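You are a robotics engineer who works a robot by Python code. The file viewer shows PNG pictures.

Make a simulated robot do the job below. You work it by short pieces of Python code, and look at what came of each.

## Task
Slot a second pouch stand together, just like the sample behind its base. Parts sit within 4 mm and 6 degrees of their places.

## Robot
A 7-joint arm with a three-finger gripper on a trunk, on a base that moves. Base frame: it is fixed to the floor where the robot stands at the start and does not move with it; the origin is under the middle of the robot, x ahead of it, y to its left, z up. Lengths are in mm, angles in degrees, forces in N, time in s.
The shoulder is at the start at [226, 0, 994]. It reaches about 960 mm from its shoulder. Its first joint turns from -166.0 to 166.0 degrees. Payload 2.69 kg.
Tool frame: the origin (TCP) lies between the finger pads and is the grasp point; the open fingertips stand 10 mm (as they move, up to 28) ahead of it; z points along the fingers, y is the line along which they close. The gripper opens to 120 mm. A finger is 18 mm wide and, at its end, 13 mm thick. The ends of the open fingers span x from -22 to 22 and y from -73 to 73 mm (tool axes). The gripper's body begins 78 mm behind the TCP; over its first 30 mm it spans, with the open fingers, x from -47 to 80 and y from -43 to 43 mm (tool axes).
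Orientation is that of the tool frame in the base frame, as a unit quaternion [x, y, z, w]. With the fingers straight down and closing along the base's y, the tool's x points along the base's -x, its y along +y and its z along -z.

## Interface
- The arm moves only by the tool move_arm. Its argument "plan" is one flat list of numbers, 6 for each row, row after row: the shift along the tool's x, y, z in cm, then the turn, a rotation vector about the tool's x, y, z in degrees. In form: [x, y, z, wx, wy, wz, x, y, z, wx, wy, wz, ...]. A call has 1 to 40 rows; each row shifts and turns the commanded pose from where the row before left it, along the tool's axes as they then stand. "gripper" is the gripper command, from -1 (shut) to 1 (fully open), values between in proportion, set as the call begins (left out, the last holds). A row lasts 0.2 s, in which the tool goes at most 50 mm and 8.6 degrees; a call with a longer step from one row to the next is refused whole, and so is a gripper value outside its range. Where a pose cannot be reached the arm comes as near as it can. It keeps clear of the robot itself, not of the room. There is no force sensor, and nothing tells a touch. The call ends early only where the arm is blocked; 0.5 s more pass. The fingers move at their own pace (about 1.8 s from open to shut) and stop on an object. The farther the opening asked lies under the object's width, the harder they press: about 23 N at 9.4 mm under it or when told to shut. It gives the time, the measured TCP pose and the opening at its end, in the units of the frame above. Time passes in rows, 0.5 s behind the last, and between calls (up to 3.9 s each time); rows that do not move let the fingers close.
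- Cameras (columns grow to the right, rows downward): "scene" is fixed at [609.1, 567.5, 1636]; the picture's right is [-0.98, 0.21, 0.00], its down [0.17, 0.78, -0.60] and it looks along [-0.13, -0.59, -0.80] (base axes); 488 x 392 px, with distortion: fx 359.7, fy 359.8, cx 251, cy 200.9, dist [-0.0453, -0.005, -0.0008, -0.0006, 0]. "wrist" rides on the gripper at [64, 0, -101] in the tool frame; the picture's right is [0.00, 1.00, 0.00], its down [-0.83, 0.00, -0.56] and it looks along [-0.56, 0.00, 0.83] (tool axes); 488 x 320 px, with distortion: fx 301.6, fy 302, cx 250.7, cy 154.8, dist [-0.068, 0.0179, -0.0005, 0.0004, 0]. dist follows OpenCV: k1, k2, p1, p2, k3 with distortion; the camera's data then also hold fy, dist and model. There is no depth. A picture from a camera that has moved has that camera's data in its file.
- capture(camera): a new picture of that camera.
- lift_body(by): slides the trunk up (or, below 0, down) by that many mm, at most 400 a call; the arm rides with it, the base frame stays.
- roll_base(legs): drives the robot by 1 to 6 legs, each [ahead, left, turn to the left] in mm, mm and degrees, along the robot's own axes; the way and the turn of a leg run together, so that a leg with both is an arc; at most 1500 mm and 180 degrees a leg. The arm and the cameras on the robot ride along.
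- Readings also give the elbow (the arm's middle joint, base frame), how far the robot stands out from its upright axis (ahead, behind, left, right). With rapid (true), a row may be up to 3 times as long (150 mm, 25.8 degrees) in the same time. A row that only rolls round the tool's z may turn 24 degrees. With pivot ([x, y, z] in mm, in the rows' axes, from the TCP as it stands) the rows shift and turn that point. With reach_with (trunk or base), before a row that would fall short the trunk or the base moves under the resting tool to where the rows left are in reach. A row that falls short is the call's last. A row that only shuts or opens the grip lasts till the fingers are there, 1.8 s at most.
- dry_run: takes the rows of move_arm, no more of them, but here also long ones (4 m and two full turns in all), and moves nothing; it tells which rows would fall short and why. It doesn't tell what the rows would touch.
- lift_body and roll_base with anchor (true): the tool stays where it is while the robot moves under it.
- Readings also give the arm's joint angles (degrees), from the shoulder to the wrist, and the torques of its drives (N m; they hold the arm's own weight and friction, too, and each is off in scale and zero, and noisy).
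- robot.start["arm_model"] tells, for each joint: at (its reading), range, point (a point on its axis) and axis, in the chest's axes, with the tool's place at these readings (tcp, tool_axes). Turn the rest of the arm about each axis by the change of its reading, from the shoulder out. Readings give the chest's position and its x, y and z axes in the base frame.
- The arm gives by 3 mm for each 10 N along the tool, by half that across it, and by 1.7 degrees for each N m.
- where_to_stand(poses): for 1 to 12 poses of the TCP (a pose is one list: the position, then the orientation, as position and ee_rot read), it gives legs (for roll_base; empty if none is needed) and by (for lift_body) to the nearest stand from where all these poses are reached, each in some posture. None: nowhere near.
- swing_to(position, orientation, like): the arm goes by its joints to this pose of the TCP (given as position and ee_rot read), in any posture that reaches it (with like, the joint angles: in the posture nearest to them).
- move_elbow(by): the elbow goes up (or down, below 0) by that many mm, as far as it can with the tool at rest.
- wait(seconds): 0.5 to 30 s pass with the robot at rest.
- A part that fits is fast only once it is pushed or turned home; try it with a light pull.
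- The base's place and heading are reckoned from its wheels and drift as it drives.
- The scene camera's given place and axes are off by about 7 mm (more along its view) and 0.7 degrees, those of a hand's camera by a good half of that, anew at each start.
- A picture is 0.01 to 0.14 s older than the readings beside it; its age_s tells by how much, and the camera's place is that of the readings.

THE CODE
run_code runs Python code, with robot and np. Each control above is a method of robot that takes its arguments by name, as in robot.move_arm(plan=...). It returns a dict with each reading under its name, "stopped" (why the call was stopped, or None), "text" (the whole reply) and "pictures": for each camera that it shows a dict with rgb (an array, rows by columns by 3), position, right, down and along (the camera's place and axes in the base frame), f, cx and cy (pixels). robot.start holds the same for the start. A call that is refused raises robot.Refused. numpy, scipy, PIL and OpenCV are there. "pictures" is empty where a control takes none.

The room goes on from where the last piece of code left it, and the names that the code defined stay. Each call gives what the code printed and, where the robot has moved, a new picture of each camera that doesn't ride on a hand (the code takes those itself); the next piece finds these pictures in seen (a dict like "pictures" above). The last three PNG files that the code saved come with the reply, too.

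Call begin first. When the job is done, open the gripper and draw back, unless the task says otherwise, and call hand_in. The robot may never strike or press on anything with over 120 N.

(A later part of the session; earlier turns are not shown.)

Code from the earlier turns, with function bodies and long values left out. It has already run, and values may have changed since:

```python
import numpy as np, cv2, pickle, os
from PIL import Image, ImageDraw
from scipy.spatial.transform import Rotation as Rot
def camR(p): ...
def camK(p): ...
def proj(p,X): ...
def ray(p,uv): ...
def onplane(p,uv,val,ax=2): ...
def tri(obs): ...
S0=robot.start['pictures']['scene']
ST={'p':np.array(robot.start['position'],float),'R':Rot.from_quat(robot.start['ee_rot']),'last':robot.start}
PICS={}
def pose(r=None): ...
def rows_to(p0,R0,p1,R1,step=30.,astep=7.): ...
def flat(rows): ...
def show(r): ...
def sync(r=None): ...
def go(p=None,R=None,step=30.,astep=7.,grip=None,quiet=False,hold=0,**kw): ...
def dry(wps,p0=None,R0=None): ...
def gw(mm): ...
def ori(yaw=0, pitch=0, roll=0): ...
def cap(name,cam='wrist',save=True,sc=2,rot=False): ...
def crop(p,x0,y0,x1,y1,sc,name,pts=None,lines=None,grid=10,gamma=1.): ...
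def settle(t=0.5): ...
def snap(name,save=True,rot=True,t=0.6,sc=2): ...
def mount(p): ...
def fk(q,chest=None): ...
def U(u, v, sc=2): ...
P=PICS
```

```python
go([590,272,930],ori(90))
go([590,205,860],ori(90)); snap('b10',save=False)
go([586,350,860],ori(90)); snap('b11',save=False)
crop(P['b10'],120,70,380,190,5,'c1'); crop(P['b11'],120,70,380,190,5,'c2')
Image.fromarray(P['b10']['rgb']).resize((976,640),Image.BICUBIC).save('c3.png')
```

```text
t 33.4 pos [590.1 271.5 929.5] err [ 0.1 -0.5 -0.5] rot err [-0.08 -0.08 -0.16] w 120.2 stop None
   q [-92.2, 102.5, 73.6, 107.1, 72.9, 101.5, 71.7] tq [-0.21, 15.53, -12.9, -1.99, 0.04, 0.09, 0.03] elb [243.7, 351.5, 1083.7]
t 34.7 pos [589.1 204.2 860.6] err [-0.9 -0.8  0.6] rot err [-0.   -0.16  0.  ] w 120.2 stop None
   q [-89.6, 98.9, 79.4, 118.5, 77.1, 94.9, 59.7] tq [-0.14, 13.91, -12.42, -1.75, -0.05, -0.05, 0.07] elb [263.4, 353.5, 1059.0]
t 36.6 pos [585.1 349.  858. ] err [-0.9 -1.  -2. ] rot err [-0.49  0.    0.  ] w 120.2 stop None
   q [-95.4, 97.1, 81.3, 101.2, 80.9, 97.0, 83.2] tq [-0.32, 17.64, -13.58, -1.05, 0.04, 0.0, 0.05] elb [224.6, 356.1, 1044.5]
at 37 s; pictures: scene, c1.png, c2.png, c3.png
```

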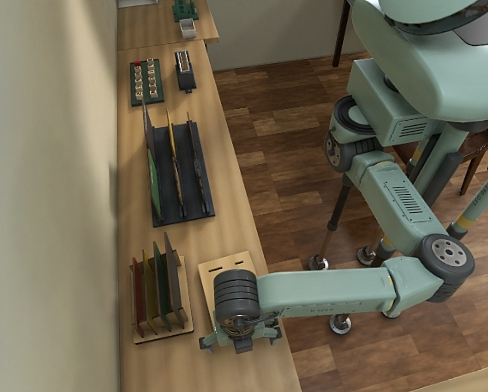

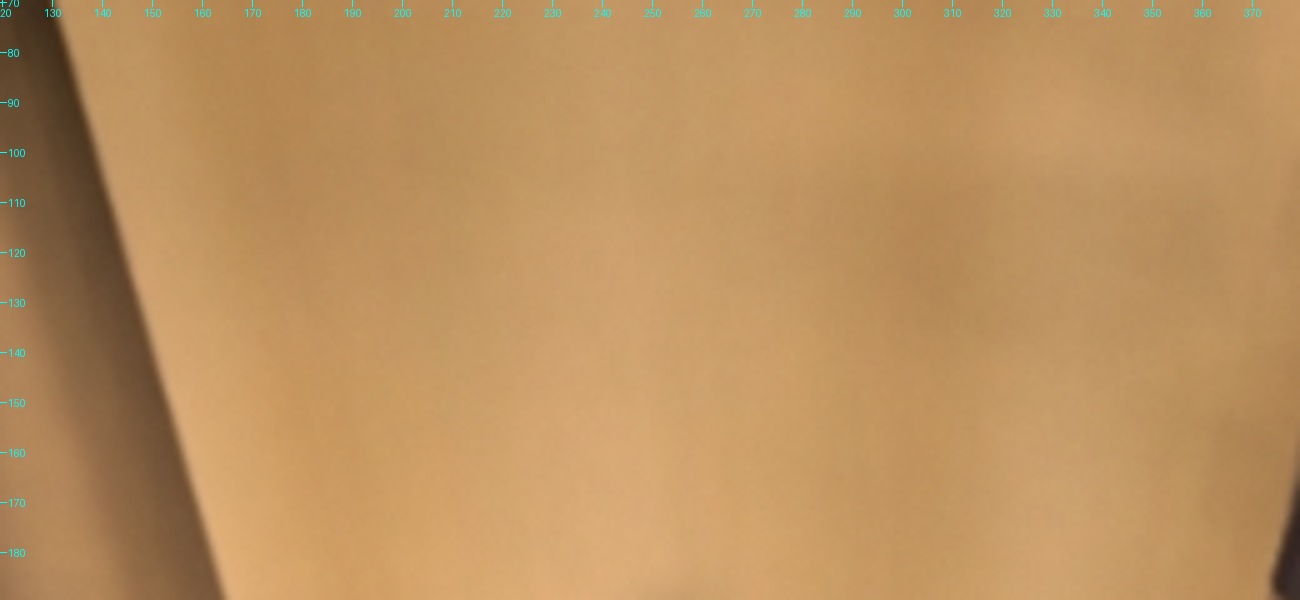

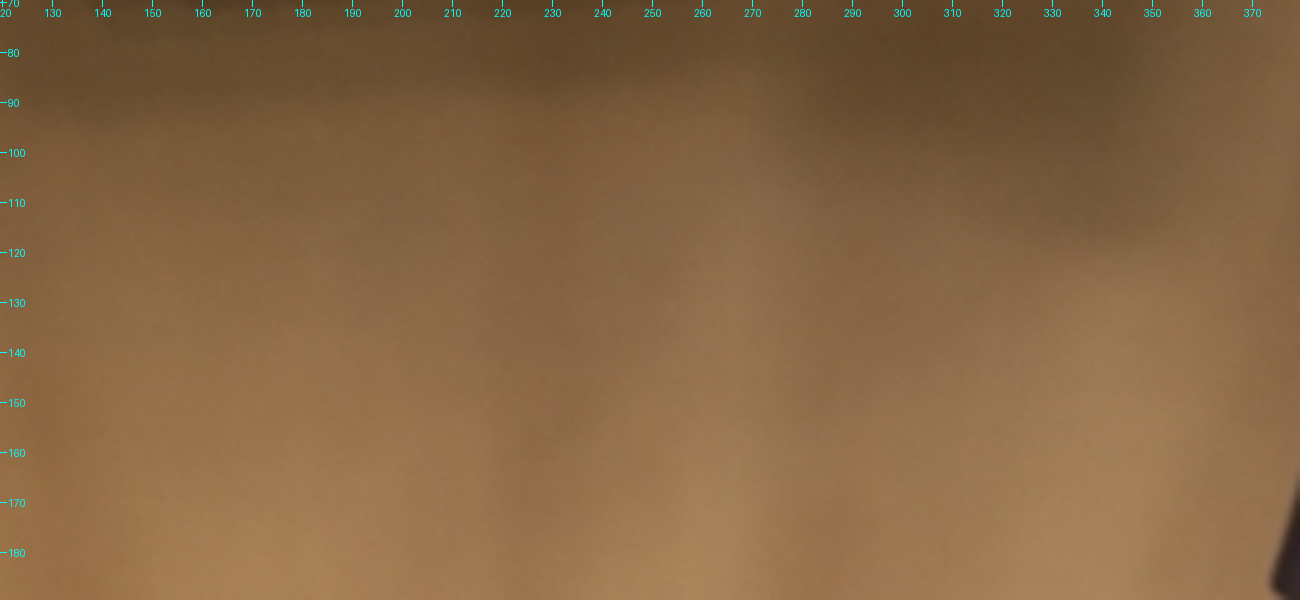

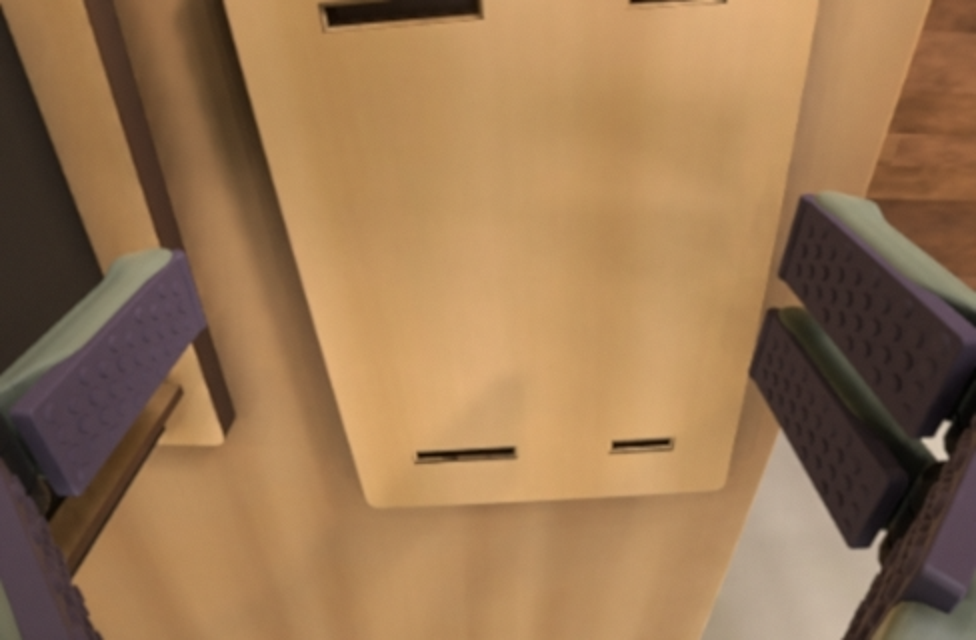

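```python
Image.fromarray(P['b11']['rgb']).resize((976,640),Image.BICUBIC).save('c3.png')
go([586,350,930],ori(90))
go([590,160,930],ori(90)); snap('b12')
s1=robot.capture(camera='scene')['pictures']['scene']; PICS['s1']=s1
a=crop(S0,110,210,310,390,4,None); b=crop(s1,110,210,310,390,4,None)
im=Image.new('RGB',(1600,720)); im.paste(a,(0,0)); im.paste(b,(800,0)); im.save('c1.png')
print(onplane(P['b10'],[(160,3),(243,0),(208,229),(258,226),(305,222),(337,221),(184,254),(363,245)],819))
```

```text
t 38.3 pos [586.5 348.2 931.3] err [ 0.5 -1.8  1.3] rot err [-0.08 -0.24  0.  ] w 120.2 stop None
   q [-95.0, 105.3, 78.1, 97.1, 73.0, 99.4, 84.8] tq [-0.34, 16.49, -12.98, -1.87, 0.03, 0.01, 0.02] elb [229.1, 347.0, 1097.5]
t 40.2 pos [587.9 160.1 930.5] err [-2.1  0.1  0.5] rot err [-0.   -0.16  0.  ] w 120.2 stop None
   q [-87.7, 110.3, 74.3, 117.8, 64.9, 93.5, 56.3] tq [-0.5, 12.6, -11.85, -3.08, -0.08, 0.05, 0.08] elb [272.5, 331.8, 1129.0]
[[630.61 156.11 819.  ]
 [594.29 155.08 819.  ]
 [619.8  297.4  819.  ]
 [585.26 294.17 819.  ]
 [553.4  290.28 819.  ]
 [531.6  289.43 819.  ]
 [639.9  324.75 819.  ]
 [508.03 314.52 819.  ]]
at 41 s; pictures: scene, c3.png, b12.png, c1.png
```

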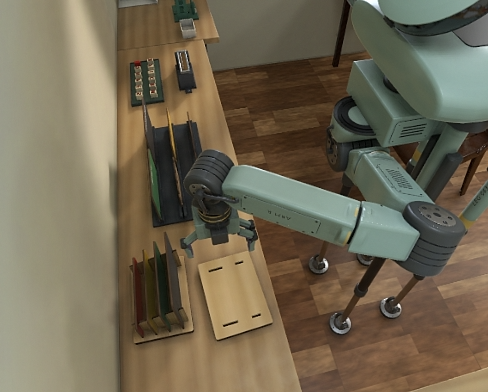

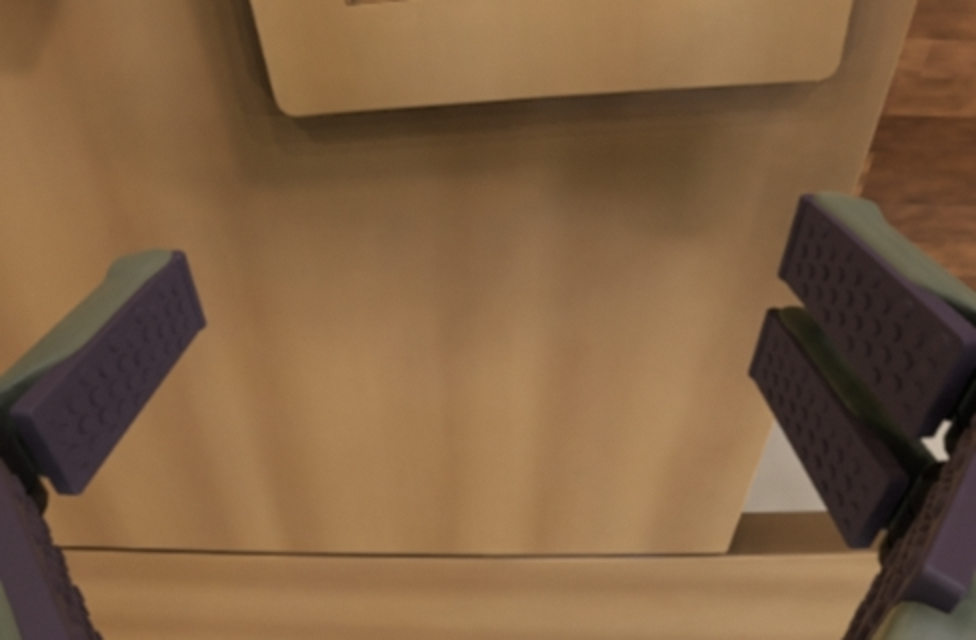

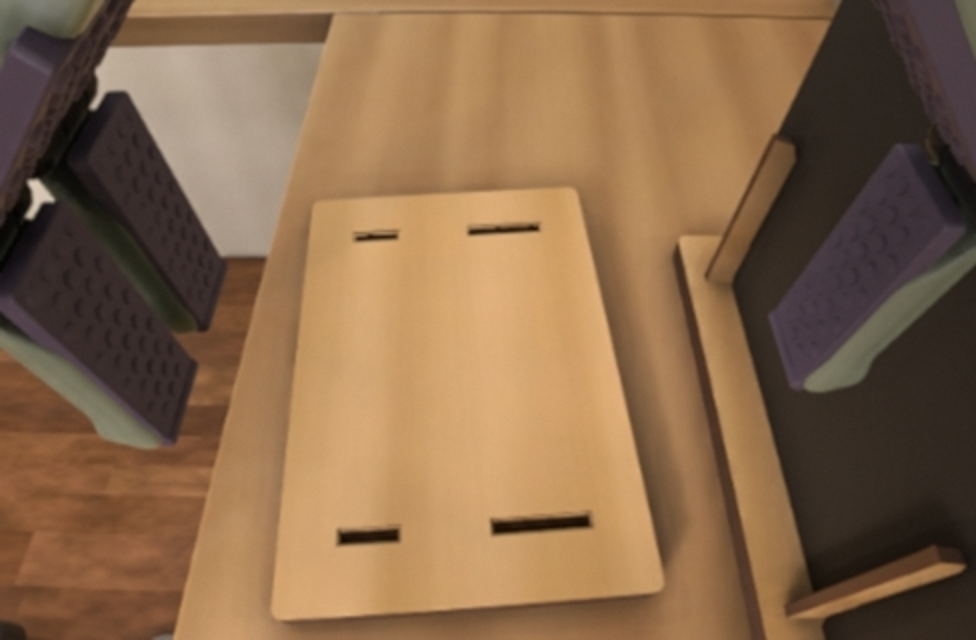

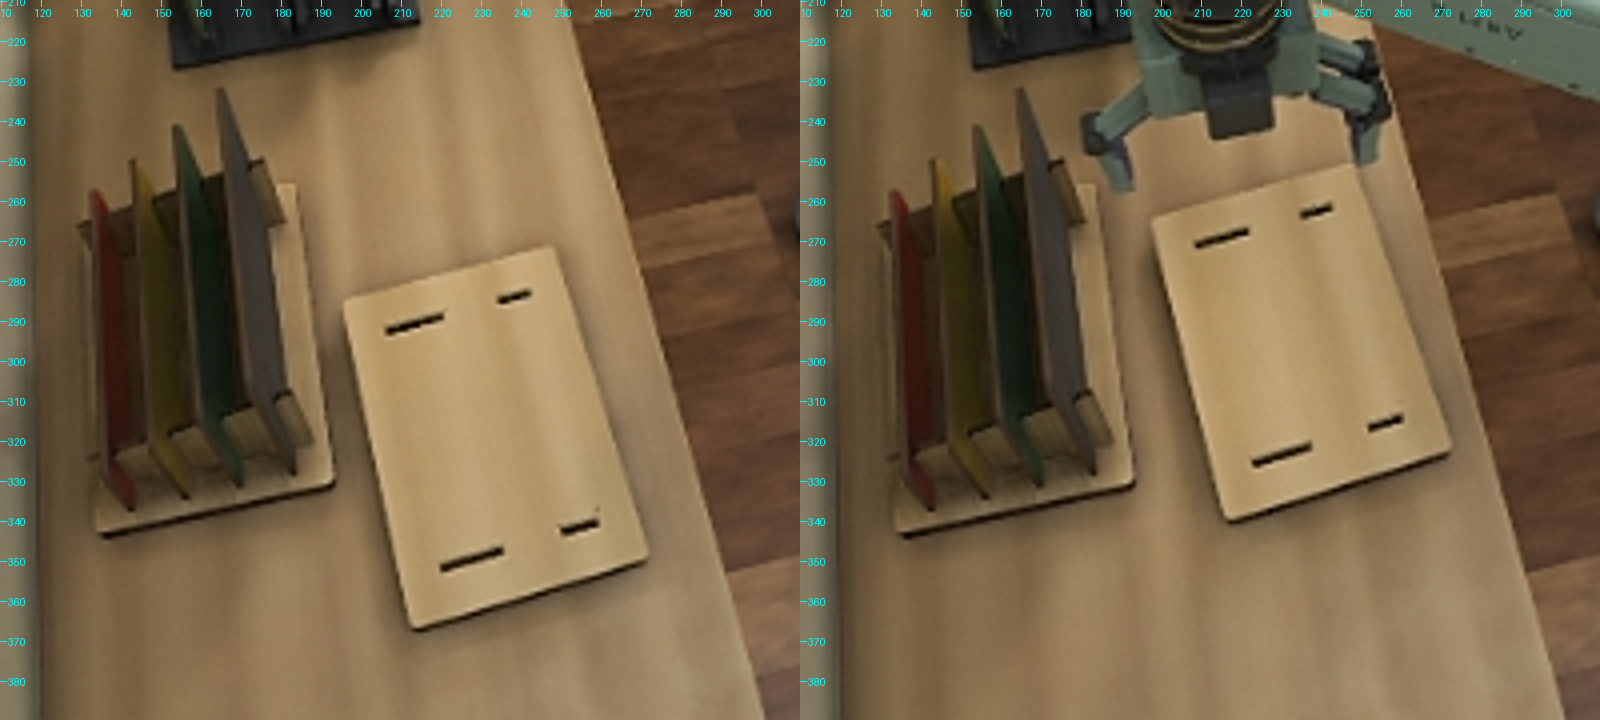

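```python
go([580,130,870],ori(90)); snap('b13',save=False)
go([572,270,870],ori(90)); snap('b14',save=False)
crop(P['b13'],120,90,380,190,5,'c1'); crop(P['b14'],120,90,380,190,5,'c2')
go([572,270,930],ori(90))
go([580,220,930],ori(30)); snap('b15')
```

```text
t 41.7 pos [581.1 129.4 867.9] err [ 1.1 -0.6 -2.1] rot err [ 0.08 -0.08  0.  ] w 120.2 stop None
   q [-86.0, 107.5, 80.2, 125.5, 70.2, 87.6, 49.4] tq [-0.79, 12.37, -12.08, -2.67, -0.09, 0.05, 0.06] elb [286.7, 335.8, 1107.3]
t 43.8 pos [571.  267.3 870.3] err [-1.  -2.7  0.3] rot err [-0.32 -0.16  0.  ] w 120.2 stop None
   q [-96.8, 103.6, 81.5, 113.9, 73.9, 91.9, 71.6] tq [0.07, 15.05, -12.41, -1.98, 0.02, 0.01, 0.0] elb [218.9, 351.2, 1082.9]
t 45.2 pos [571.6 269.1 931.8] err [-0.4 -0.9  1.8] rot err [-0.24 -0.08  0.  ] w 120.2 stop None
   q [-96.6, 107.6, 75.6, 110.0, 68.3, 96.7, 72.9] tq [0.15, 14.13, -12.09, -2.39, 0.05, 0.03, 0.03] elb [223.5, 343.5, 1110.9]
t 47.3 pos [580.7 218.2 930.2] err [ 0.7 -1.8  0.2] rot err [ 0.14 -0.08 -0.34] w 120.2 stop None
   q [-91.9, 104.9, 72.7, 114.4, 69.2, 98.9, 124.0] tq [-0.18, 14.55, -12.45, -2.59, 0.0, 0.1, 0.01] elb [249.2, 349.3, 1097.3]
at 48 s; pictures: scene, c1.png, c2.png, b15.png
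```

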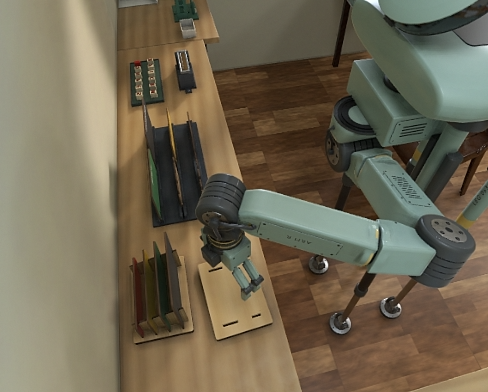

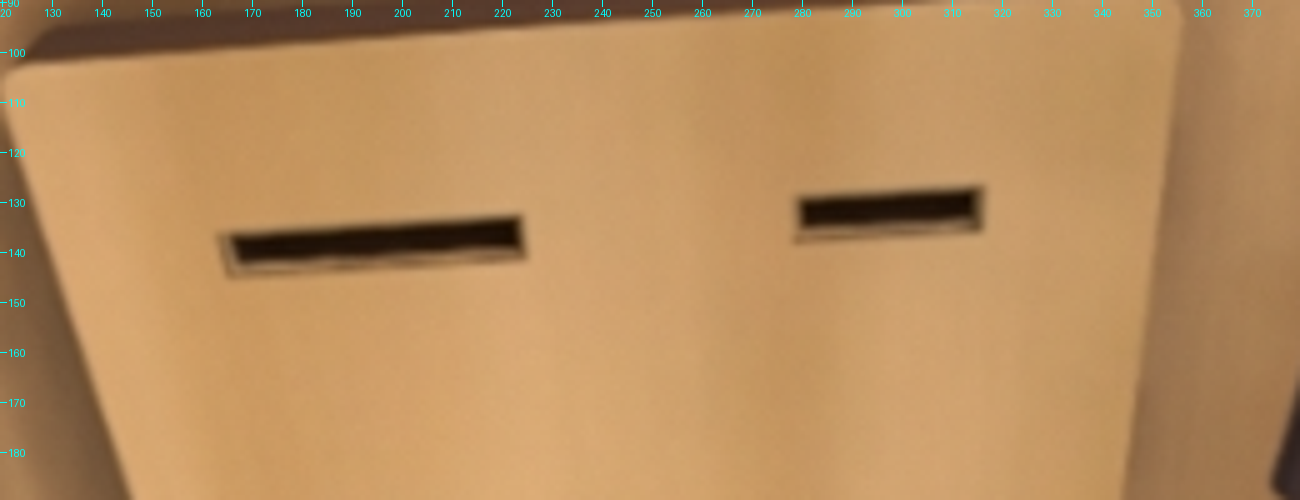

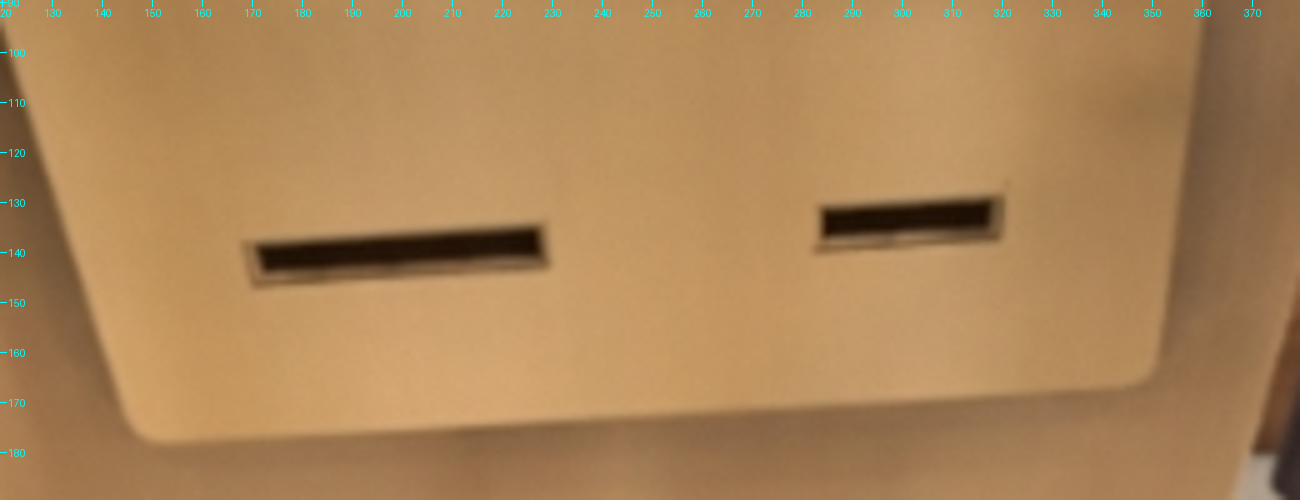

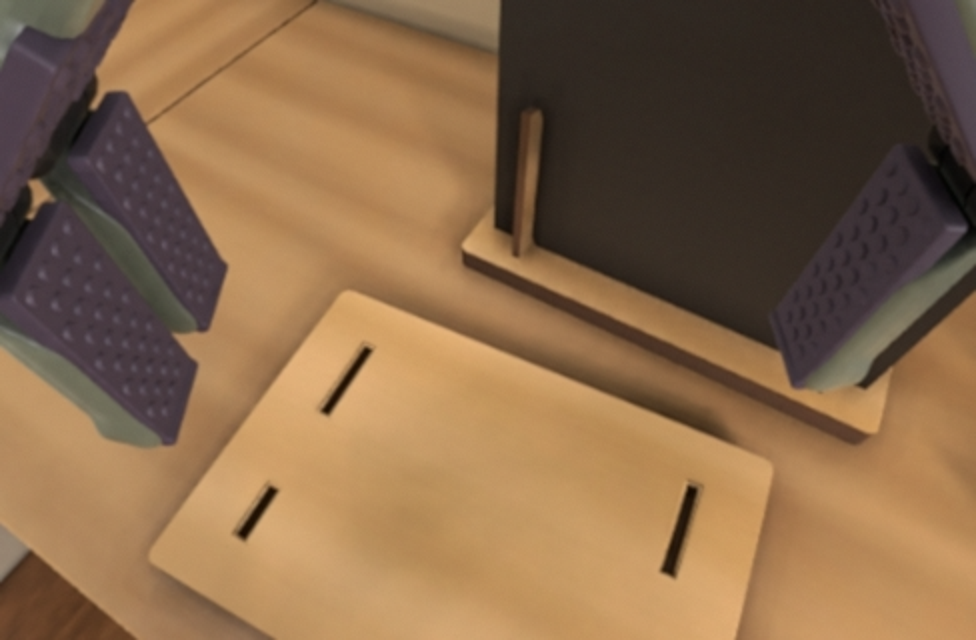

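```python
lib4=r'''
from scipy.ndimage import map_coordinates, gaussian_filter
from scipy.optimize import least_squares
def polymask(polys,sc=2.):
    m=np.zeros((320,488),np.uint8)
    for q in polys: cv2.fillPoly(m,[np.round(np.array(q)/sc).astype(np.int32)],1)
    return m
MOPEN=cv2.dilate(polymask([[(0,380),(110,255),(185,245),(212,330),(85,500),(55,505),(110,640),(0,640)],[(745,375),(775,270),(800,188),(885,195),(976,280),(976,640),(845,640),(870,555),(845,550)]]),np.ones((9,9),np.uint8))
def adj(p,d):
    # d: shift (mm) and turn (deg) in the camera's own axes
    R=Rot.from_matrix(camR(p).T); q=dict(p); q['position']=p['position']+R.apply(d[:3])
    M=(R*Rot.from_rotvec(np.radians(d[3:6]))).as_matrix().T; q['right'],q['down'],q['along']=M
    return q
def xf(pz,pts):
    # pz: x,y,z,yaw[,rx,ry]
    R=Rot.from_euler('z',pz[3],degrees=True)
    if len(pz)>4: R=R*Rot.from_rotvec(np.radians([pz[4],pz[5],0]))
    return R.apply(np.array(pts,float))+np.array(pz[:3])
def chan(p,kind):
    key='_'+str(kind)
    if key not in p:
        f=p['rgb'].astype(float)
        p[key]=f.mean(2) if kind=='g' else f@np.array(kind,float)
    return p[key]
def find_edge(p,uv,n,pol,search,kind='g',thr=3.):
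    I=chan(p,kind); s=np.arange(-search-1.5,search+1.51,.25); t=np.stack([-n[:,1],n[:,0]],1); prof=0
    for k in (-1,0,1):
        q=uv[:,None,:]+s[None,:,None]*n[:,None,:]+k*t[:,None,:]
        prof=prof+map_coordinates(I,[q[...,1],q[...,0]],order=1,mode='nearest')/3
    g=gaussian_filter(prof,(0,2.4),order=(0,1),mode='nearest')*4
    pol=np.array(pol)[:,None]; g=np.where(pol==0,np.abs(g),g*pol)
    gi=g[:,6:-6]; i=gi.argmax(1)+6; r=np.arange(len(i))
    a,b,c=g[r,i-1],g[r,i],g[r,i+1]; off=0.5*(a-c)/np.minimum(a-2*b+c,-1e-9)
    ok=(b>thr)&(b>=a)&(b>=c)&(i>6)&(i<len(s)-7)
    return s[i]+np.clip(off,-1,1)*.25, ok, b
def seg_pts(segs,ns):
    X=[];D=[];pol=[];idx=[]
    for j,((a,b,pl),n) in enumerate(zip([s[:3] for s in segs],ns)):
        a=np.array(a,float);b=np.array(b,float);t=(np.arange(n)+.5)/n
        X.append(a+(b-a)*t[:,None]); D.append(np.tile((b-a)/np.linalg.norm(b-a),(n,1))); pol+=[pl]*n; idx+=[j]*n
    return np.vstack(X),np.vstack(D),np.array(pol),np.array(idx)
def edge_fit(x0,views,prior,searches=(5,3,2,1.5),spacing=4.,sig=0.35,thr=3.,verbose=True,free=None):
    # views: list of (pic, f(x)->(cam,segs), mask); seg=(a,b,polarity[,channel]); polarity +1: brighter to the right of a->b in the picture
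    x=np.array(x0,float); free=np.arange(len(x)) if free is None else np.array(free)
    for S in searches:
        data=[]
        for p,f,mask in views:
            cam,segs=f(x); ns=[int(max(2,np.linalg.norm(np.subtract(s[0],s[1]))/spacing)) for s in segs]
            X,D,pol,idx=seg_pts(segs,ns); uv=proj(cam,X); t=proj(cam,X+D*.5)-uv; t/=np.linalg.norm(t,axis=1,keepdims=True)+1e-9
            n=np.stack([-t[:,1],t[:,0]],1); H,W=p['rgb'].shape[:2]
            c=(X-cam['position'])@camR(cam).T
            vis=(uv[:,0]>4)&(uv[:,0]<W-5)&(uv[:,1]>4)&(uv[:,1]<H-5)&(c[:,2]>10)&(np.hypot(c[:,0],c[:,1])<1.2*c[:,2])
            if mask is not None: vis&=mask[np.clip(uv[:,1].round().astype(int),0,H-1),np.clip(uv[:,0].round().astype(int),0,W-1)]==0
            off=np.zeros(len(X)); ok=np.zeros(len(X),bool); kinds=[s[3] if len(s)>3 else 'g' for s in segs]
            for kd in set(kinds):
                m=vis&np.array([kinds[j]==kd for j in idx])
                if m.any(): off[m],ok[m],_=find_edge(p,uv[m],n[m],pol[m],S,kd,thr)
            data.append((ns,ok,(uv+n*off[:,None])[ok],n[ok],idx[ok]))
        def res(z,split=False):
            xx=x.copy(); xx[free]=z; out=[]
            for (p,f,mask),(ns,ok,e,n,idx) in zip(views,data):
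                cam,segs=f(xx); X=seg_pts(segs,ns)[0][ok]
                r=((proj(cam,X)-e)*n).sum(1) if len(X) else np.zeros(0)
                out.append(r if split else np.sign(r)*np.sqrt(np.log1p((r/(sig*S/1.5))**2))*.6)
            return out if split else np.concatenate(out+[np.atleast_1d(prior(xx))])
        sol=least_squares(res,x[free],max_nfev=15,x_scale='jac'); x[free]=sol.x
    rs=res(x[free],True); sd=np.zeros(len(x)); sd[free]=np.sqrt(np.diag(np.linalg.pinv(sol.jac.T@sol.jac)))
    if verbose: print('fit n/rms',[(len(r),round(float(np.sqrt(np.mean(r**2))),2) if len(r) else 0) for r in rs])
    return x,sd,data,rs
def overlay(cam,segs,name,box=None,sc=3,pts=None,gamma=1.):
    H,W=cam['rgb'].shape[:2]; box=box or (0,0,W,H); L=[]
    for s in segs:
        X=np.linspace(np.array(s[0],float),np.array(s[1],float),12); c=(X-cam['position'])@camR(cam).T
        m=(c[:,2]>5)&(np.hypot(c[:,0],c[:,1])<1.3*c[:,2])
        if m.sum()>1: L.append(proj(cam,X[m]))
    return crop(cam,*box,sc,name,pts=pts,lines=L,grid=20 if sc<5 else 10,gamma=gamma)
def rect_segs(pz,lx,ly,m=7,pol=-1):
    a,b=lx/2,ly/2; q=xf(pz,[(-a+m,-b,0),(a-m,-b,0),(a,-b+m,0),(a,b-m,0),(a-m,b,0),(-a+m,b,0),(-a,b-m,0),(-a,-b+m,0)])
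    return [(q[2*i],q[2*i+1],pol) for i in range(4)]
def tile(ims,name,cols=2):
    w=max(i.width for i in ims);h=max(i.height for i in ims); im=Image.new('RGB',(w*cols,h*(-(-len(ims)//cols))))
    for k,i in enumerate(ims): im.paste(i,((k%cols)*w,(k//cols)*h))
    im.save(name+'.png')
'''
open('lib4.py','w').write(lib4); exec(lib4)
for k,c in dict(b1=[(303,364),(629,349),(677,584),(277,603)],b4=[(372,267),(586,259),(648,589),(354,604)],b5=[(346,137),(610,127),(710,505),(307,528)],b8=[(312,382),(664,365),(727,626)],b12=[(312,201),(576,186),(666,591),(270,619)],b15=[(347,288),(775,463),(147,556)]).items():
    print(k,onplane(P[k],[U(*q) for q in c],819)[:,:2].round(1).tolist())
```

```text
b1 [[651.4, 371.2], [662.7, 179.4], [530.7, 173.8], [521.3, 363.4]]
b4 [[525.9, 370.3], [657.4, 377.1], [666.6, 185.7], [536.2, 179.2]]
b5 [[524.7, 370.1], [657.0, 377.8], [666.2, 186.2], [535.7, 178.6]]
b8 [[528.8, 182.6], [519.3, 374.2], [650.7, 379.6]]
b12 [[507.7, 313.4], [639.6, 324.6], [653.0, 133.5], [522.7, 124.1]]
b15 [[637.7, 318.0], [651.4, 129.1], [508.1, 308.6]]
at 48 s; pictures: none, as the robot has not moved
```

```python
names1=['b0','b1','b2','b3','b4','b5','b6','b7','b8','b9']; names2=['b10','b11','b12','b13','b14','b15']; NM=names1+names2
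# x: mount(6), z, lx, ly, pose1(3), pose2(3), per picture 6
x0=np.r_[np.zeros(6),819,131,191,591,276,3,580,222,4.5,np.zeros(6*len(NM))]
def camof(p,x,i): return adj(p,x[:6]+x[15+6*i:21+6*i])
def mk(i,k):
    def f(x):
        q=x[9:12] if k in names1 else x[12:15]
        return camof(P[k],x,i),rect_segs([q[0],q[1],x[6],q[2]],x[7],x[8])
    return f
def prior(x): return np.r_[x[:3]/4,x[3:6]/.5,(x[15:].reshape(-1,6)/[.8,.8,.8,.12,.12,.12]).ravel()]
# start from hand-picked corners
cor=dict(b1=[(303,364,1,1),(629,349,1,-1),(677,584,-1,-1),(277,603,-1,1)],b2=[(266,219,1,1),(656,205,1,-1),(726,455,-1,-1),(219,479,-1,1)],b3=[(519,210,1,-1),(555,521,-1,-1)],b0=[(338,348,1,-1),(321,580,-1,-1)],
 b4=[(372,267,-1,1),(586,259,1,1),(648,589,1,-1),(354,604,-1,-1)],b5=[(346,137,-1,1),(610,127,1,1),(710,505,1,-1),(307,528,-1,-1)],b8=[(312,382,-1,-1),(664,365,-1,1),(727,626,1,1)],b9=[(272,324,-1,-1),(710,303,-1,1),(812,628,1,1)],
 b6=[(250,131,-1,1),(423,124,1,1),(424,336,1,-1),(197,345,-1,-1)],b7=[(467,244,-1,-1),(760,232,-1,1)],
 b12=[(312,201,-1,1),(576,186,1,1),(666,591,1,-1),(270,619,-1,-1)],b15=[(347,288,1,1),(775,463,1,-1),(147,556,-1,1)])
def r0(x):
    o=[]
    for i,k in enumerate(NM):
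        q=x[9:12] if k in names1 else x[12:15]
        for u,v,a,b in cor.get(k,[]):
            o+=list((proj(camof(P[k],x,i),xf([q[0],q[1],x[6],q[2]],[(a*x[7]/2,b*x[8]/2,0)]))[0]-U(u,v))/.6)
    return np.r_[o,prior(x)]
x1=least_squares(r0,x0).x; print(x1[:15])
import time; t0=time.time()
views=[(P[k],mk(i,k),MOPEN) for i,k in enumerate(NM)]
x2,sd,data,rs=edge_fit(x1,views,prior,searches=(4,2),spacing=8,thr=1.5)
print(time.time()-t0); print(x2[:15]); print(sd[:15]); print(x2[15:].reshape(-1,6))
tile([overlay(*views[i][1](x2),None,sc=1,pts=data[i][2]) for i in range(len(NM))],'c1',4)
```

```text
[  2.69  -0.13  -0.2    0.41   0.46  -0.08 815.13 132.64 193.   591.38 277.58   3.24 576.44 223.19   4.44]
fit n/rms [(42, 0.11), (72, 0.08), (72, 0.07), (49, 0.1), (72, 0.11), (72, 0.09), (60, 0.1), (40, 0.17), (52, 0.11), (50, 0.12), (46, 0.12), (17, 0.19), (72, 0.09), (72, 0.1), (37, 0.08), (49, 0.08)]
24.15588617324829
[  2.22  -0.32  -0.26   0.27   0.54  -0.17 816.46 132.39 192.45 591.34 277.66   3.33 576.72 223.32   4.64]
[0.64 2.27 3.34 0.07 0.13 0.16 4.05 0.38 0.52 0.38 0.37 0.19 0.52 0.5  0.19]
[[ 0.16 -0.43 -0.68  0.05  0.06 -0.02]
 [ 0.09  0.19  0.12 -0.04  0.01  0.02]
 [ 0.2  -0.66  0.27  0.09  0.01  0.01]
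 [-0.69  0.97  0.29 -0.07 -0.05 -0.02]
 [ 0.1   0.13 -0.43 -0.04  0.    0.03]
 [ 0.04 -0.25  0.26 -0.   -0.02  0.03]
 [-0.06  0.49 -0.34 -0.1   0.02 -0.  ]
 [ 0.04  0.05  0.02  0.01  0.    0.  ]
 [-0.7  -0.49  0.52  0.05 -0.07 -0.05]
 [ 0.44 -0.5   0.84  0.03  0.06  0.01]
 [ 0.69 -0.43 -0.13  0.06  0.03  0.  ]
 [-0.41  0.37 -0.5  -0.01 -0.02 -0.01]
 [-0.39 -0.03  0.02 -0.01 -0.06  0.02]
 [ 0.03  0.16 -0.21  0.03 -0.   -0.01]
 [ 0.25  0.14 -0.31 -0.01  0.02 -0.02]
 [ 0.31  0.28  0.25 -0.03  0.03 -0.01]]
at 48 s; pictures: c1.png
```

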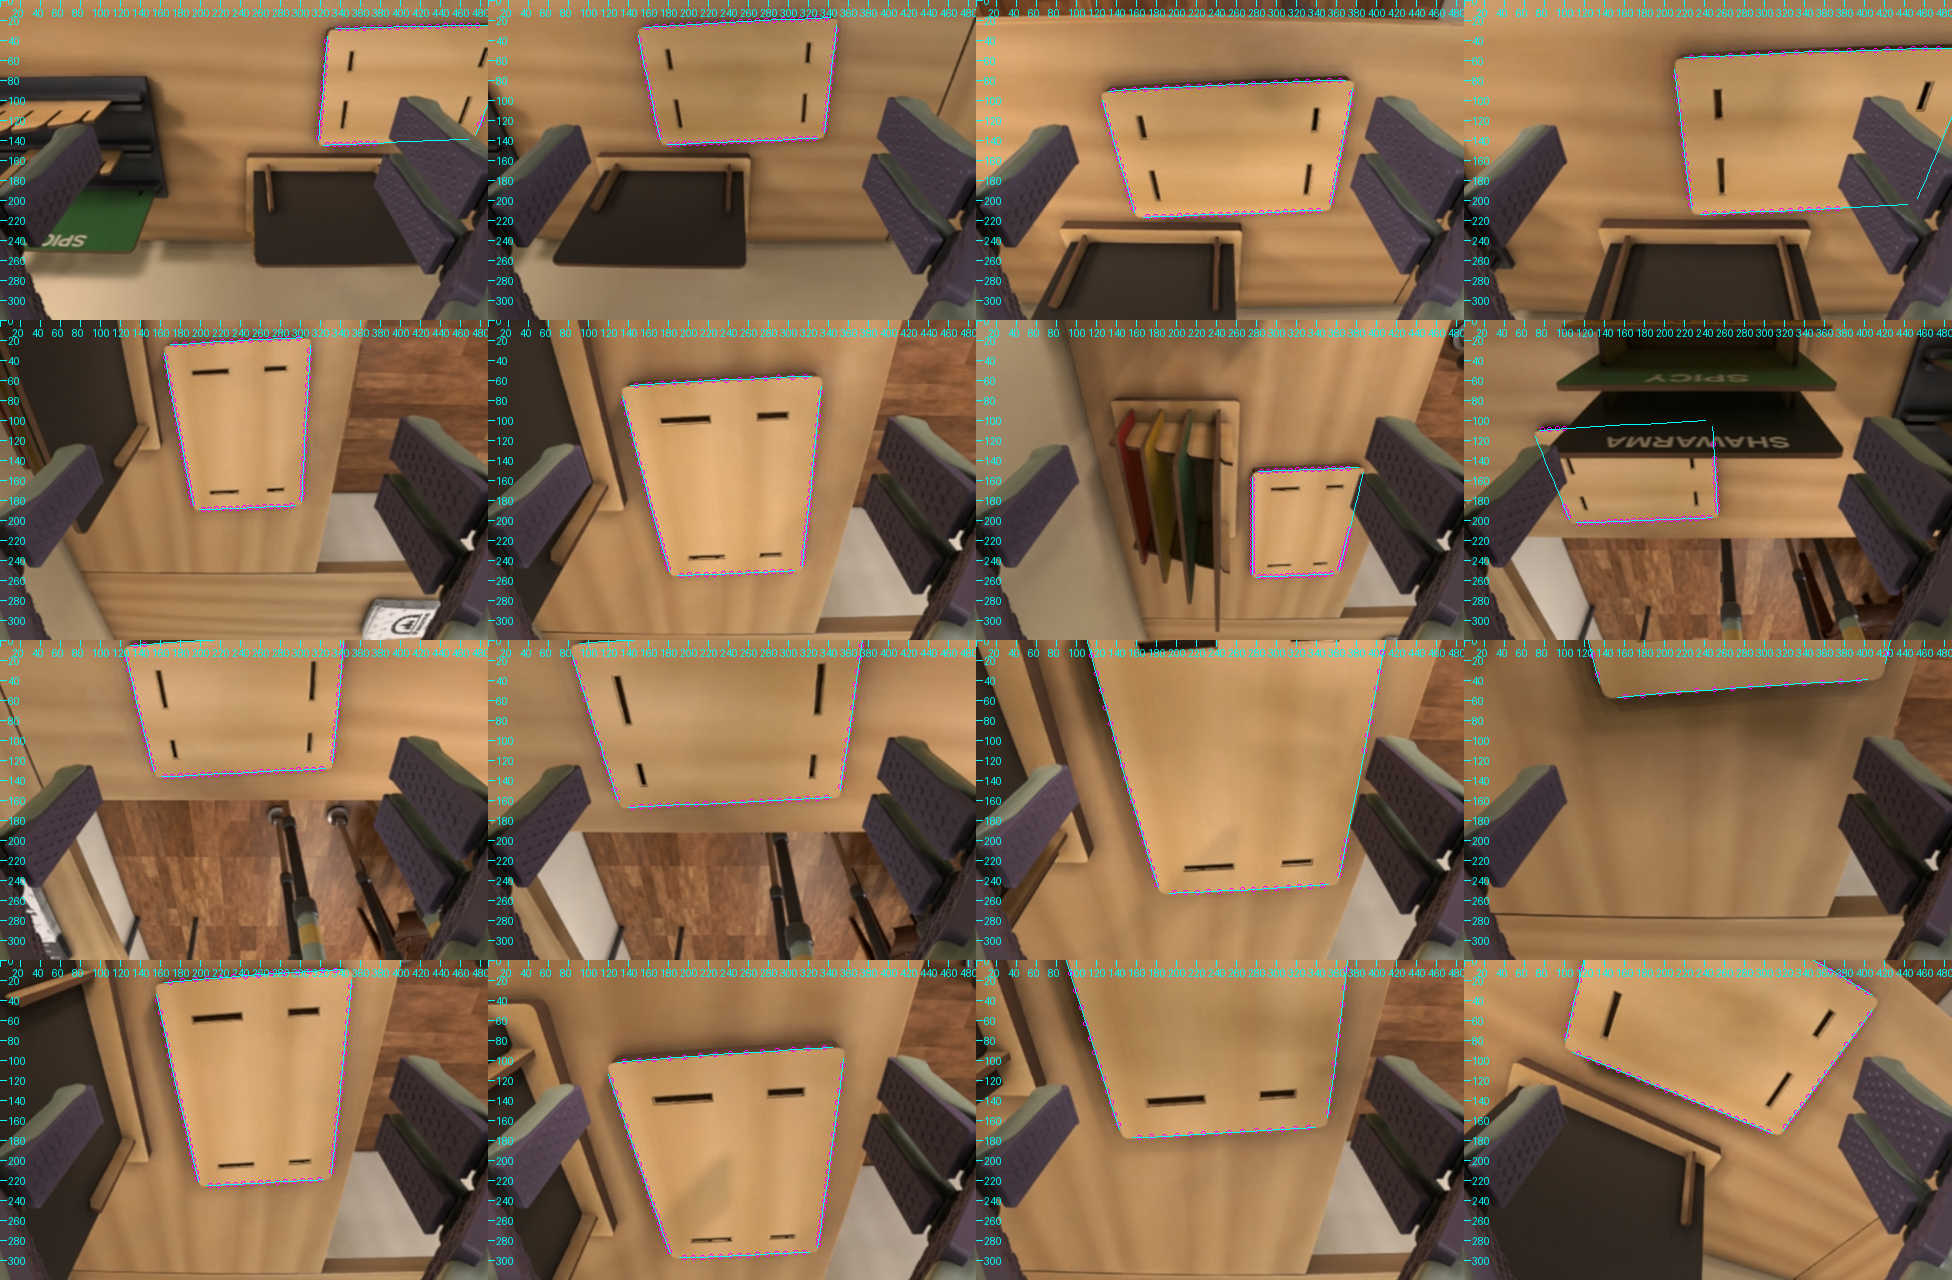

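```python
MNT=x2[:6].copy()
go([560,220,980],ori(0))
wp=[([540,220,990],ori(0,25)),([490,220,920],ori(0,-20)),([540,150,960],ori(0,0,25)),([540,290,960],ori(0,0,-25))]
for i,(p_,R_) in enumerate(wp):
    r=dry([(p_,R_)])
```

```text
t 49.3 pos [560.5 218.2 978.8] err [ 0.5 -1.8 -1.2] rot err [ 0.   -0.11 -0.23] w 120.2 stop None
   q [-93.9, 107.0, 66.1, 113.1, 64.4, 103.9, 154.3] tq [-0.22, 13.37, -11.57, -2.97, 0.04, 0.09, -0.01] elb [236.2, 341.8, 1110.0]
would fall short: row 1 (row 1: the arm would meet the robot's body; short by 6.0 mm and 7.0 degrees; another posture of the arm reaches the last pose; with reach_with the robot looks for a place from which the rows are in reach)
every row is in reach
every row is in reach
every row is in reach
at 49 s; pictures: scene
```

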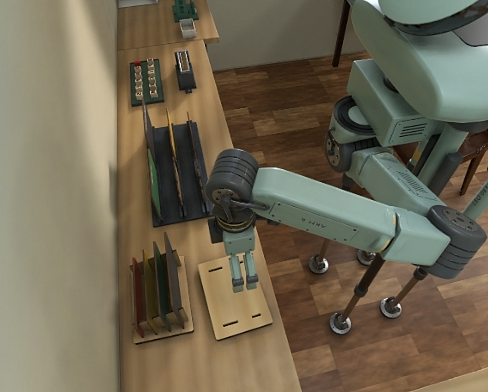

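```python
def can(p_,R_):
    rows=rows_to(ST['p'],ST['R'],np.array(p_,float),R_,150,25)
    t=robot.dry_run(plan=flat(rows))['text']
    if 'every row' not in t: print(t)
    return 'every row' in t
new=[]
for i,(p_,R_) in enumerate([([540,180,960],ori(0,0,25)),([540,270,960],ori(0,0,-25)),([540,220,950],ori(0,0,0)),([490,220,920],ori(0,-20)),([560,220,950],ori(0,18))]):
    if can(p_,R_):
        go(p_,R_); snap('t%d'%i,save=False); new.append('t%d'%i)
names2=names2+new; NM=names1+names2
x3=np.r_[x2,np.zeros(6*len(new))]
views=[(P[k],mk(i,k),MOPEN) for i,k in enumerate(NM)]
x3,sd,data,rs=edge_fit(x3,views,prior,searches=(6,3,1.5),spacing=10,thr=1.5)
print(x3[:15]); print(sd[:15]); print(x3[15:].reshape(-1,6)[-6:])
tile([overlay(*views[i][1](x3),None,sc=1,pts=data[i][2]) for i in range(16,len(NM))],'c1',3)
```

```text
t 50.6 pos [539.4 179.6 959.6] err [-0.6 -0.4 -0.4] rot err [-0.18 -0.06 -0.25] w 120.2 stop None
   q [-87.1, 112.3, 67.3, 129.7, 76.3, 109.8, 135.9] tq [-0.3, 11.41, -9.87, -3.64, 0.33, 0.41, 0.08] elb [273.4, 326.3, 1143.5]
t 53.2 pos [539.4 268.7 959.6] err [-0.6 -1.3 -0.4] rot err [-0.07 -0.02 -0.11] w 120.2 stop None
   q [-98.7, 95.1, 67.6, 100.0, 54.2, 107.3, 167.3] tq [0.06, 16.47, -12.89, -1.14, -0.35, -0.14, 0.04] elb [202.6, 358.9, 1040.5]
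t 55.2 pos [539.5 219.6 949.5] err [-0.5 -0.4 -0.5] rot err [ 0.   -0.23 -0.11] w 120.2 stop None
   q [-97.9, 104.8, 67.6, 118.7, 65.9, 101.4, 153.9] tq [-0.48, 13.02, -11.84, -2.68, 0.12, -0.04, 0.01] elb [212.7, 344.1, 1100.4]
t 56.8 pos [490.7 217.9 921.4] err [ 0.7 -2.1  1.4] rot err [-0.19 -0.15 -0.27] w 120.2 stop None
   q [-117.1, 92.2, 59.9, 137.8, 73.7, 89.5, 156.2] tq [-0.1, 12.46, -10.03, -2.6, 0.29, -0.38, 0.02] elb [93.3, 333.7, 1018.1]
t 59.0 pos [560.5 218.8 949.7] err [ 0.5 -1.2 -0.3] rot err [ 0.02 -0.05  0.11] w 120.2 stop None
   q [-84.6, 110.7, 78.0, 104.5, 59.4, 112.2, 154.8] tq [-0.25, 14.52, -12.08, -2.7, -0.18, 0.34, -0.01] elb [292.0, 327.9, 1125.7]
fit n/rms [(32, 0.09), (56, 0.07), (56, 0.08), (38, 0.1), (56, 0.11), (56, 0.1), (48, 0.1), (30, 0.17), (41, 0.11), (39, 0.12), (37, 0.1), (14, 0.13), (56, 0.08), (56, 0.1), (28, 0.07), (37, 0.09), (53, 0.06), (55, 0.13), (56, 0.1), (56, 0.08), (56, 0.1)]
[  2.38  -3.32   3.37   0.24   0.5   -0.11 811.52 132.51 192.66 591.32 277.63   3.25 576.78 222.84   4.57]
[0.51 0.72 1.12 0.05 0.11 0.14 1.19 0.35 0.49 0.36 0.36 0.17 0.35 0.35 0.16]
[[-0.04  0.31  0.39 -0.03 -0.   -0.02]
 [ 0.14 -0.13  0.22  0.02  0.01  0.02]
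 [-0.17 -0.35  0.16 -0.01  0.    0.03]
 [ 0.45  0.42 -0.55 -0.03  0.05 -0.05]
 [ 0.41 -0.26 -0.21 -0.02  0.03  0.05]
 [-0.03 -0.05 -0.78  0.01 -0.01 -0.01]]
at 60 s; pictures: scene, c1.png
```

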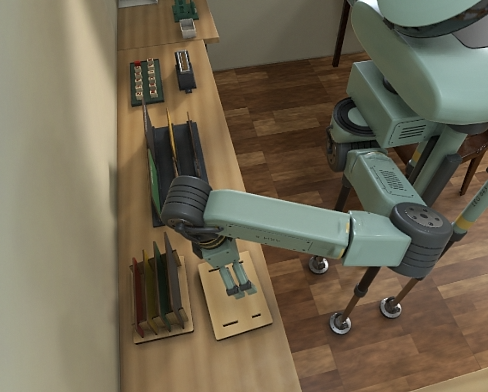

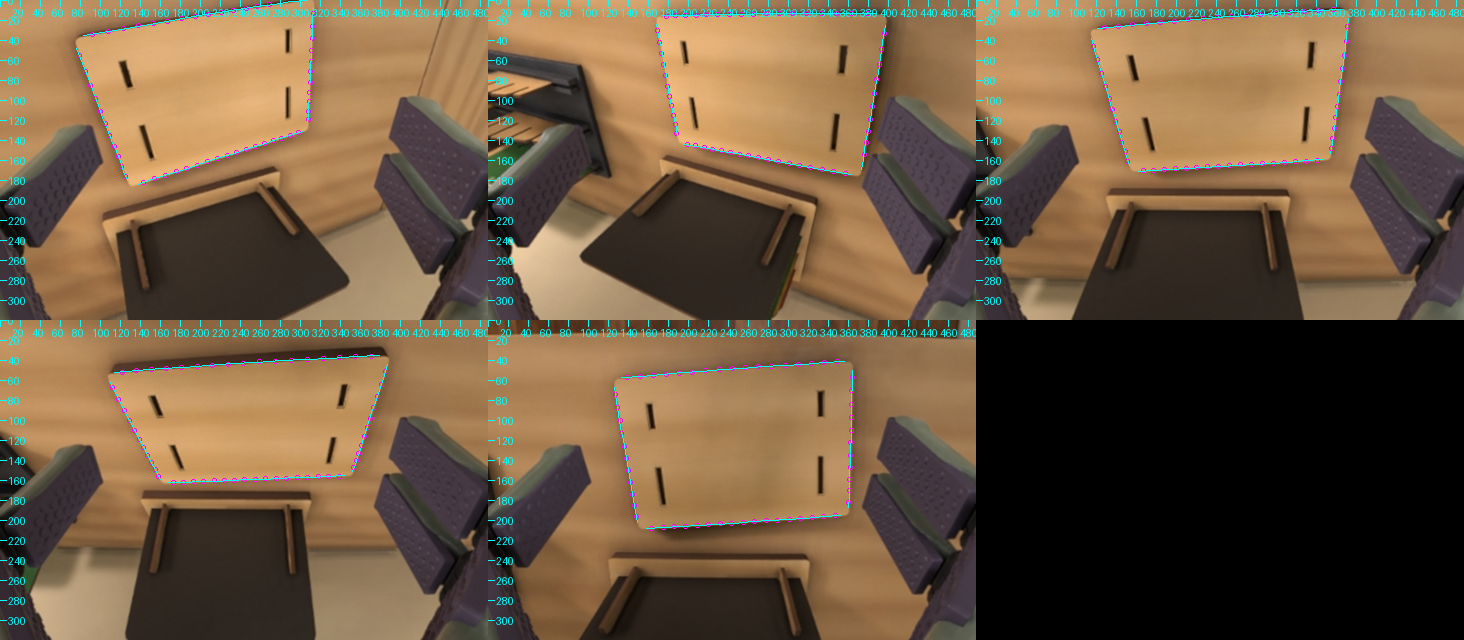

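```python
MNT=x3[:6].copy(); ZB=x3[6]; LX,LY=x3[7],x3[8]; BASE=np.array([x3[12],x3[13],ZB,x3[14]]); BASE0=np.array([x3[9],x3[10],ZB,x3[11]])
C={k:camof(P[k],x3,i) for i,k in enumerate(NM)}
def cam_(k): return C[k] if k in C else adj(P[k],MNT)
def rectify(cam,o,ex,ey,xr,yr,sc,name=None,grid=10,lines=None,gamma=1.):
    xs=np.arange(xr[0],xr[1],1/sc); ys=np.arange(yr[1],yr[0],-1/sc); X,Y=np.meshgrid(xs,ys)
    W=np.array(o)+X.reshape(-1,1)*np.array(ex)+Y.reshape(-1,1)*np.array(ey); uv=proj(cam,W).astype(np.float32).reshape(X.shape+(2,))
    a=cv2.remap(cam['rgb'],uv[...,0],uv[...,1],cv2.INTER_CUBIC)
    if gamma!=1: a=(255*(a/255.)**gamma).astype(np.uint8)
    im=Image.fromarray(a); d=ImageDraw.Draw(im); f=lambda x,y:((x-xr[0])*sc,(yr[1]-y)*sc)
    for x in range(int(np.ceil(xr[0]/grid)*grid),int(xr[1]),grid):
        a_,_=f(x,0); d.line([(a_,0),(a_,6)],fill=(0,255,255)); d.text((a_-8,7),str(x),fill=(0,255,255))
        for y in range(int(np.ceil(yr[0]/grid)*grid),int(yr[1]),grid): d.point([f(x,y)],fill=(0,255,255))
    for y in range(int(np.ceil(yr[0]/grid)*grid),int(yr[1]),grid):
        _,b=f(0,y); d.line([(0,b),(6,b)],fill=(0,255,255)); d.text((8,b-5),str(y),fill=(0,255,255))
    for L in (lines or []): d.line([f(*q) for q in L],fill=(0,255,255))
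    if name: im.save(name+'.png')
    return im
def axes(pz):
    o=xf(pz,[(0,0,0)])[0]; return o,xf(pz,[(1,0,0)])[0]-o,xf(pz,[(0,1,0)])[0]-o,xf(pz,[(0,0,1)])[0]-o
o,ex,ey,ez=axes(BASE)
ims=[rectify(C[k],o,ex,ey,(-70,70),yr,7) for k,yr in [('b13',(-82,-58)),('b14',(58,82)),('t4',(-82,-58)),('t4',(58,82)),('t2',(-82,-58)),('t2',(58,82))]]
o0,ex0,ey0,_=axes(BASE0)
ims+=[rectify(C[k],o0,ex0,ey0,(-70,70),yr,7) for k,yr in [('b9',(-82,-58)),('b9',(58,82)),('b3',(-82,-58)),('b2',(58,82))]]
tile(ims,'c1',2)
for nm,o_ in dict(sampL=[('b1',451,323),('b2',444,178),('b3',282,181)], sampR=[('b1',762,325),('b2',811,182),('b3',708,183),('b0',482,324),('b6',448,479)],
 sampLb=[('b2',447,193),('b3',290,198)], combLtop=[('b1',496,217),('b2',497,20)], combRtop=[('b1',762,219),('b2',821,26),('b0',433,217)]).items():
    print(nm,tri([(C[k],U(u,v)) for k,u,v in o_]))
print(onplane(C['b6'],[U(448,479),U(708,479),U(457,205)],ZB))
```

```text
sampL (array([681.45, 291.13, 810.82]), [0.26035595429173125, 0.08606465250488894, 0.35619245372016184])
sampR (array([680.97,  98.83, 811.09]), [0.0788852627616006, 0.24989984582840077, 0.33495016005613953, 0.23815281479825018, 0.5565945595142637])
sampLb (array([682.08, 290.12, 799.85]), [0.08367393156507176, 0.09579440673150207])
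combLtop (array([695.47, 265.51, 888.25]), [0.040385909882062275, 0.04902428086695124])
combRtop (array([695.66, 125.05, 888.44]), [0.4116395704653032, 0.6990293166237451, 0.1949633246656177])
[[680.78  98.14 811.52]
 [813.23  98.31 811.52]
 [680.8  290.58 811.52]]
at 60 s; pictures: c1.png
```

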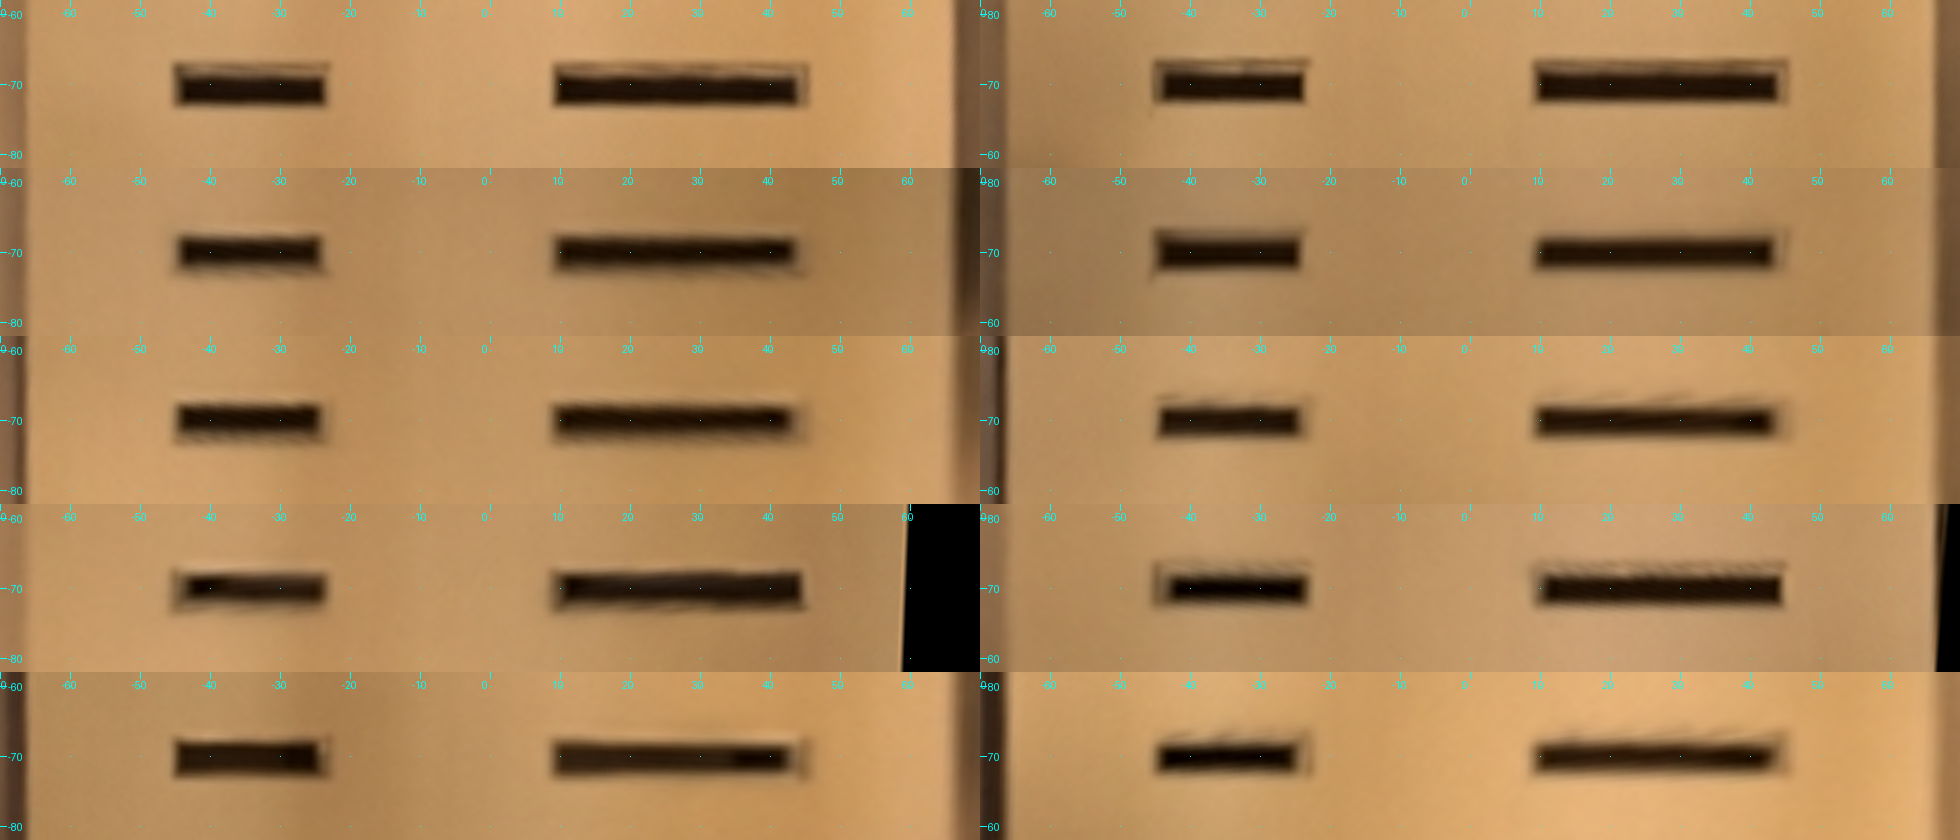

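```python
rectify(C['b6'],(747,194.4-72,ZB),(1,0,0),(0,0,1),(-70,70),(-5,150),6,'c1')
go([530,150,980],ori(0))
go([510,-110,960],ori(0)); snap('r3')
go([515,-110,900],ori(0,-15)); snap('r4')
```

```text
t 60.7 pos [529.6 148.3 980.4] err [-0.4 -1.7  0.4] rot err [ 0.23 -0.23 -0.11] w 120.2 stop None
   q [-94.8, 110.5, 62.0, 123.0, 57.3, 100.1, 143.6] tq [-0.36, 11.22, -10.45, -3.77, -0.01, 0.09, 0.06] elb [228.6, 329.8, 1132.2]
t 63.0 pos [ 511.8 -111.9  958.6] err [ 1.8 -1.9 -1.4] rot err [0.23 0.   0.11] w 120.2 stop None
   q [-53.1, 113.3, 62.7, 130.3, 54.9, 93.9, 95.8] tq [-0.37, 10.3, -10.01, -3.7, 0.03, -0.03, 0.08] elb [447.5, 241.6, 1149.3]
t 64.6 pos [ 514.3 -111.   898.7] err [-0.7 -1.  -1.3] rot err [ 0.   -0.06  0.  ] w 120.2 stop None
   q [-53.9, 109.9, 66.1, 144.4, 74.4, 88.0, 85.3] tq [-0.06, 10.6, -8.65, -3.88, 0.34, 0.04, 0.01] elb [449.9, 249.0, 1128.7]
at 65 s; pictures: scene, c1.png, r3.png, r4.png
```

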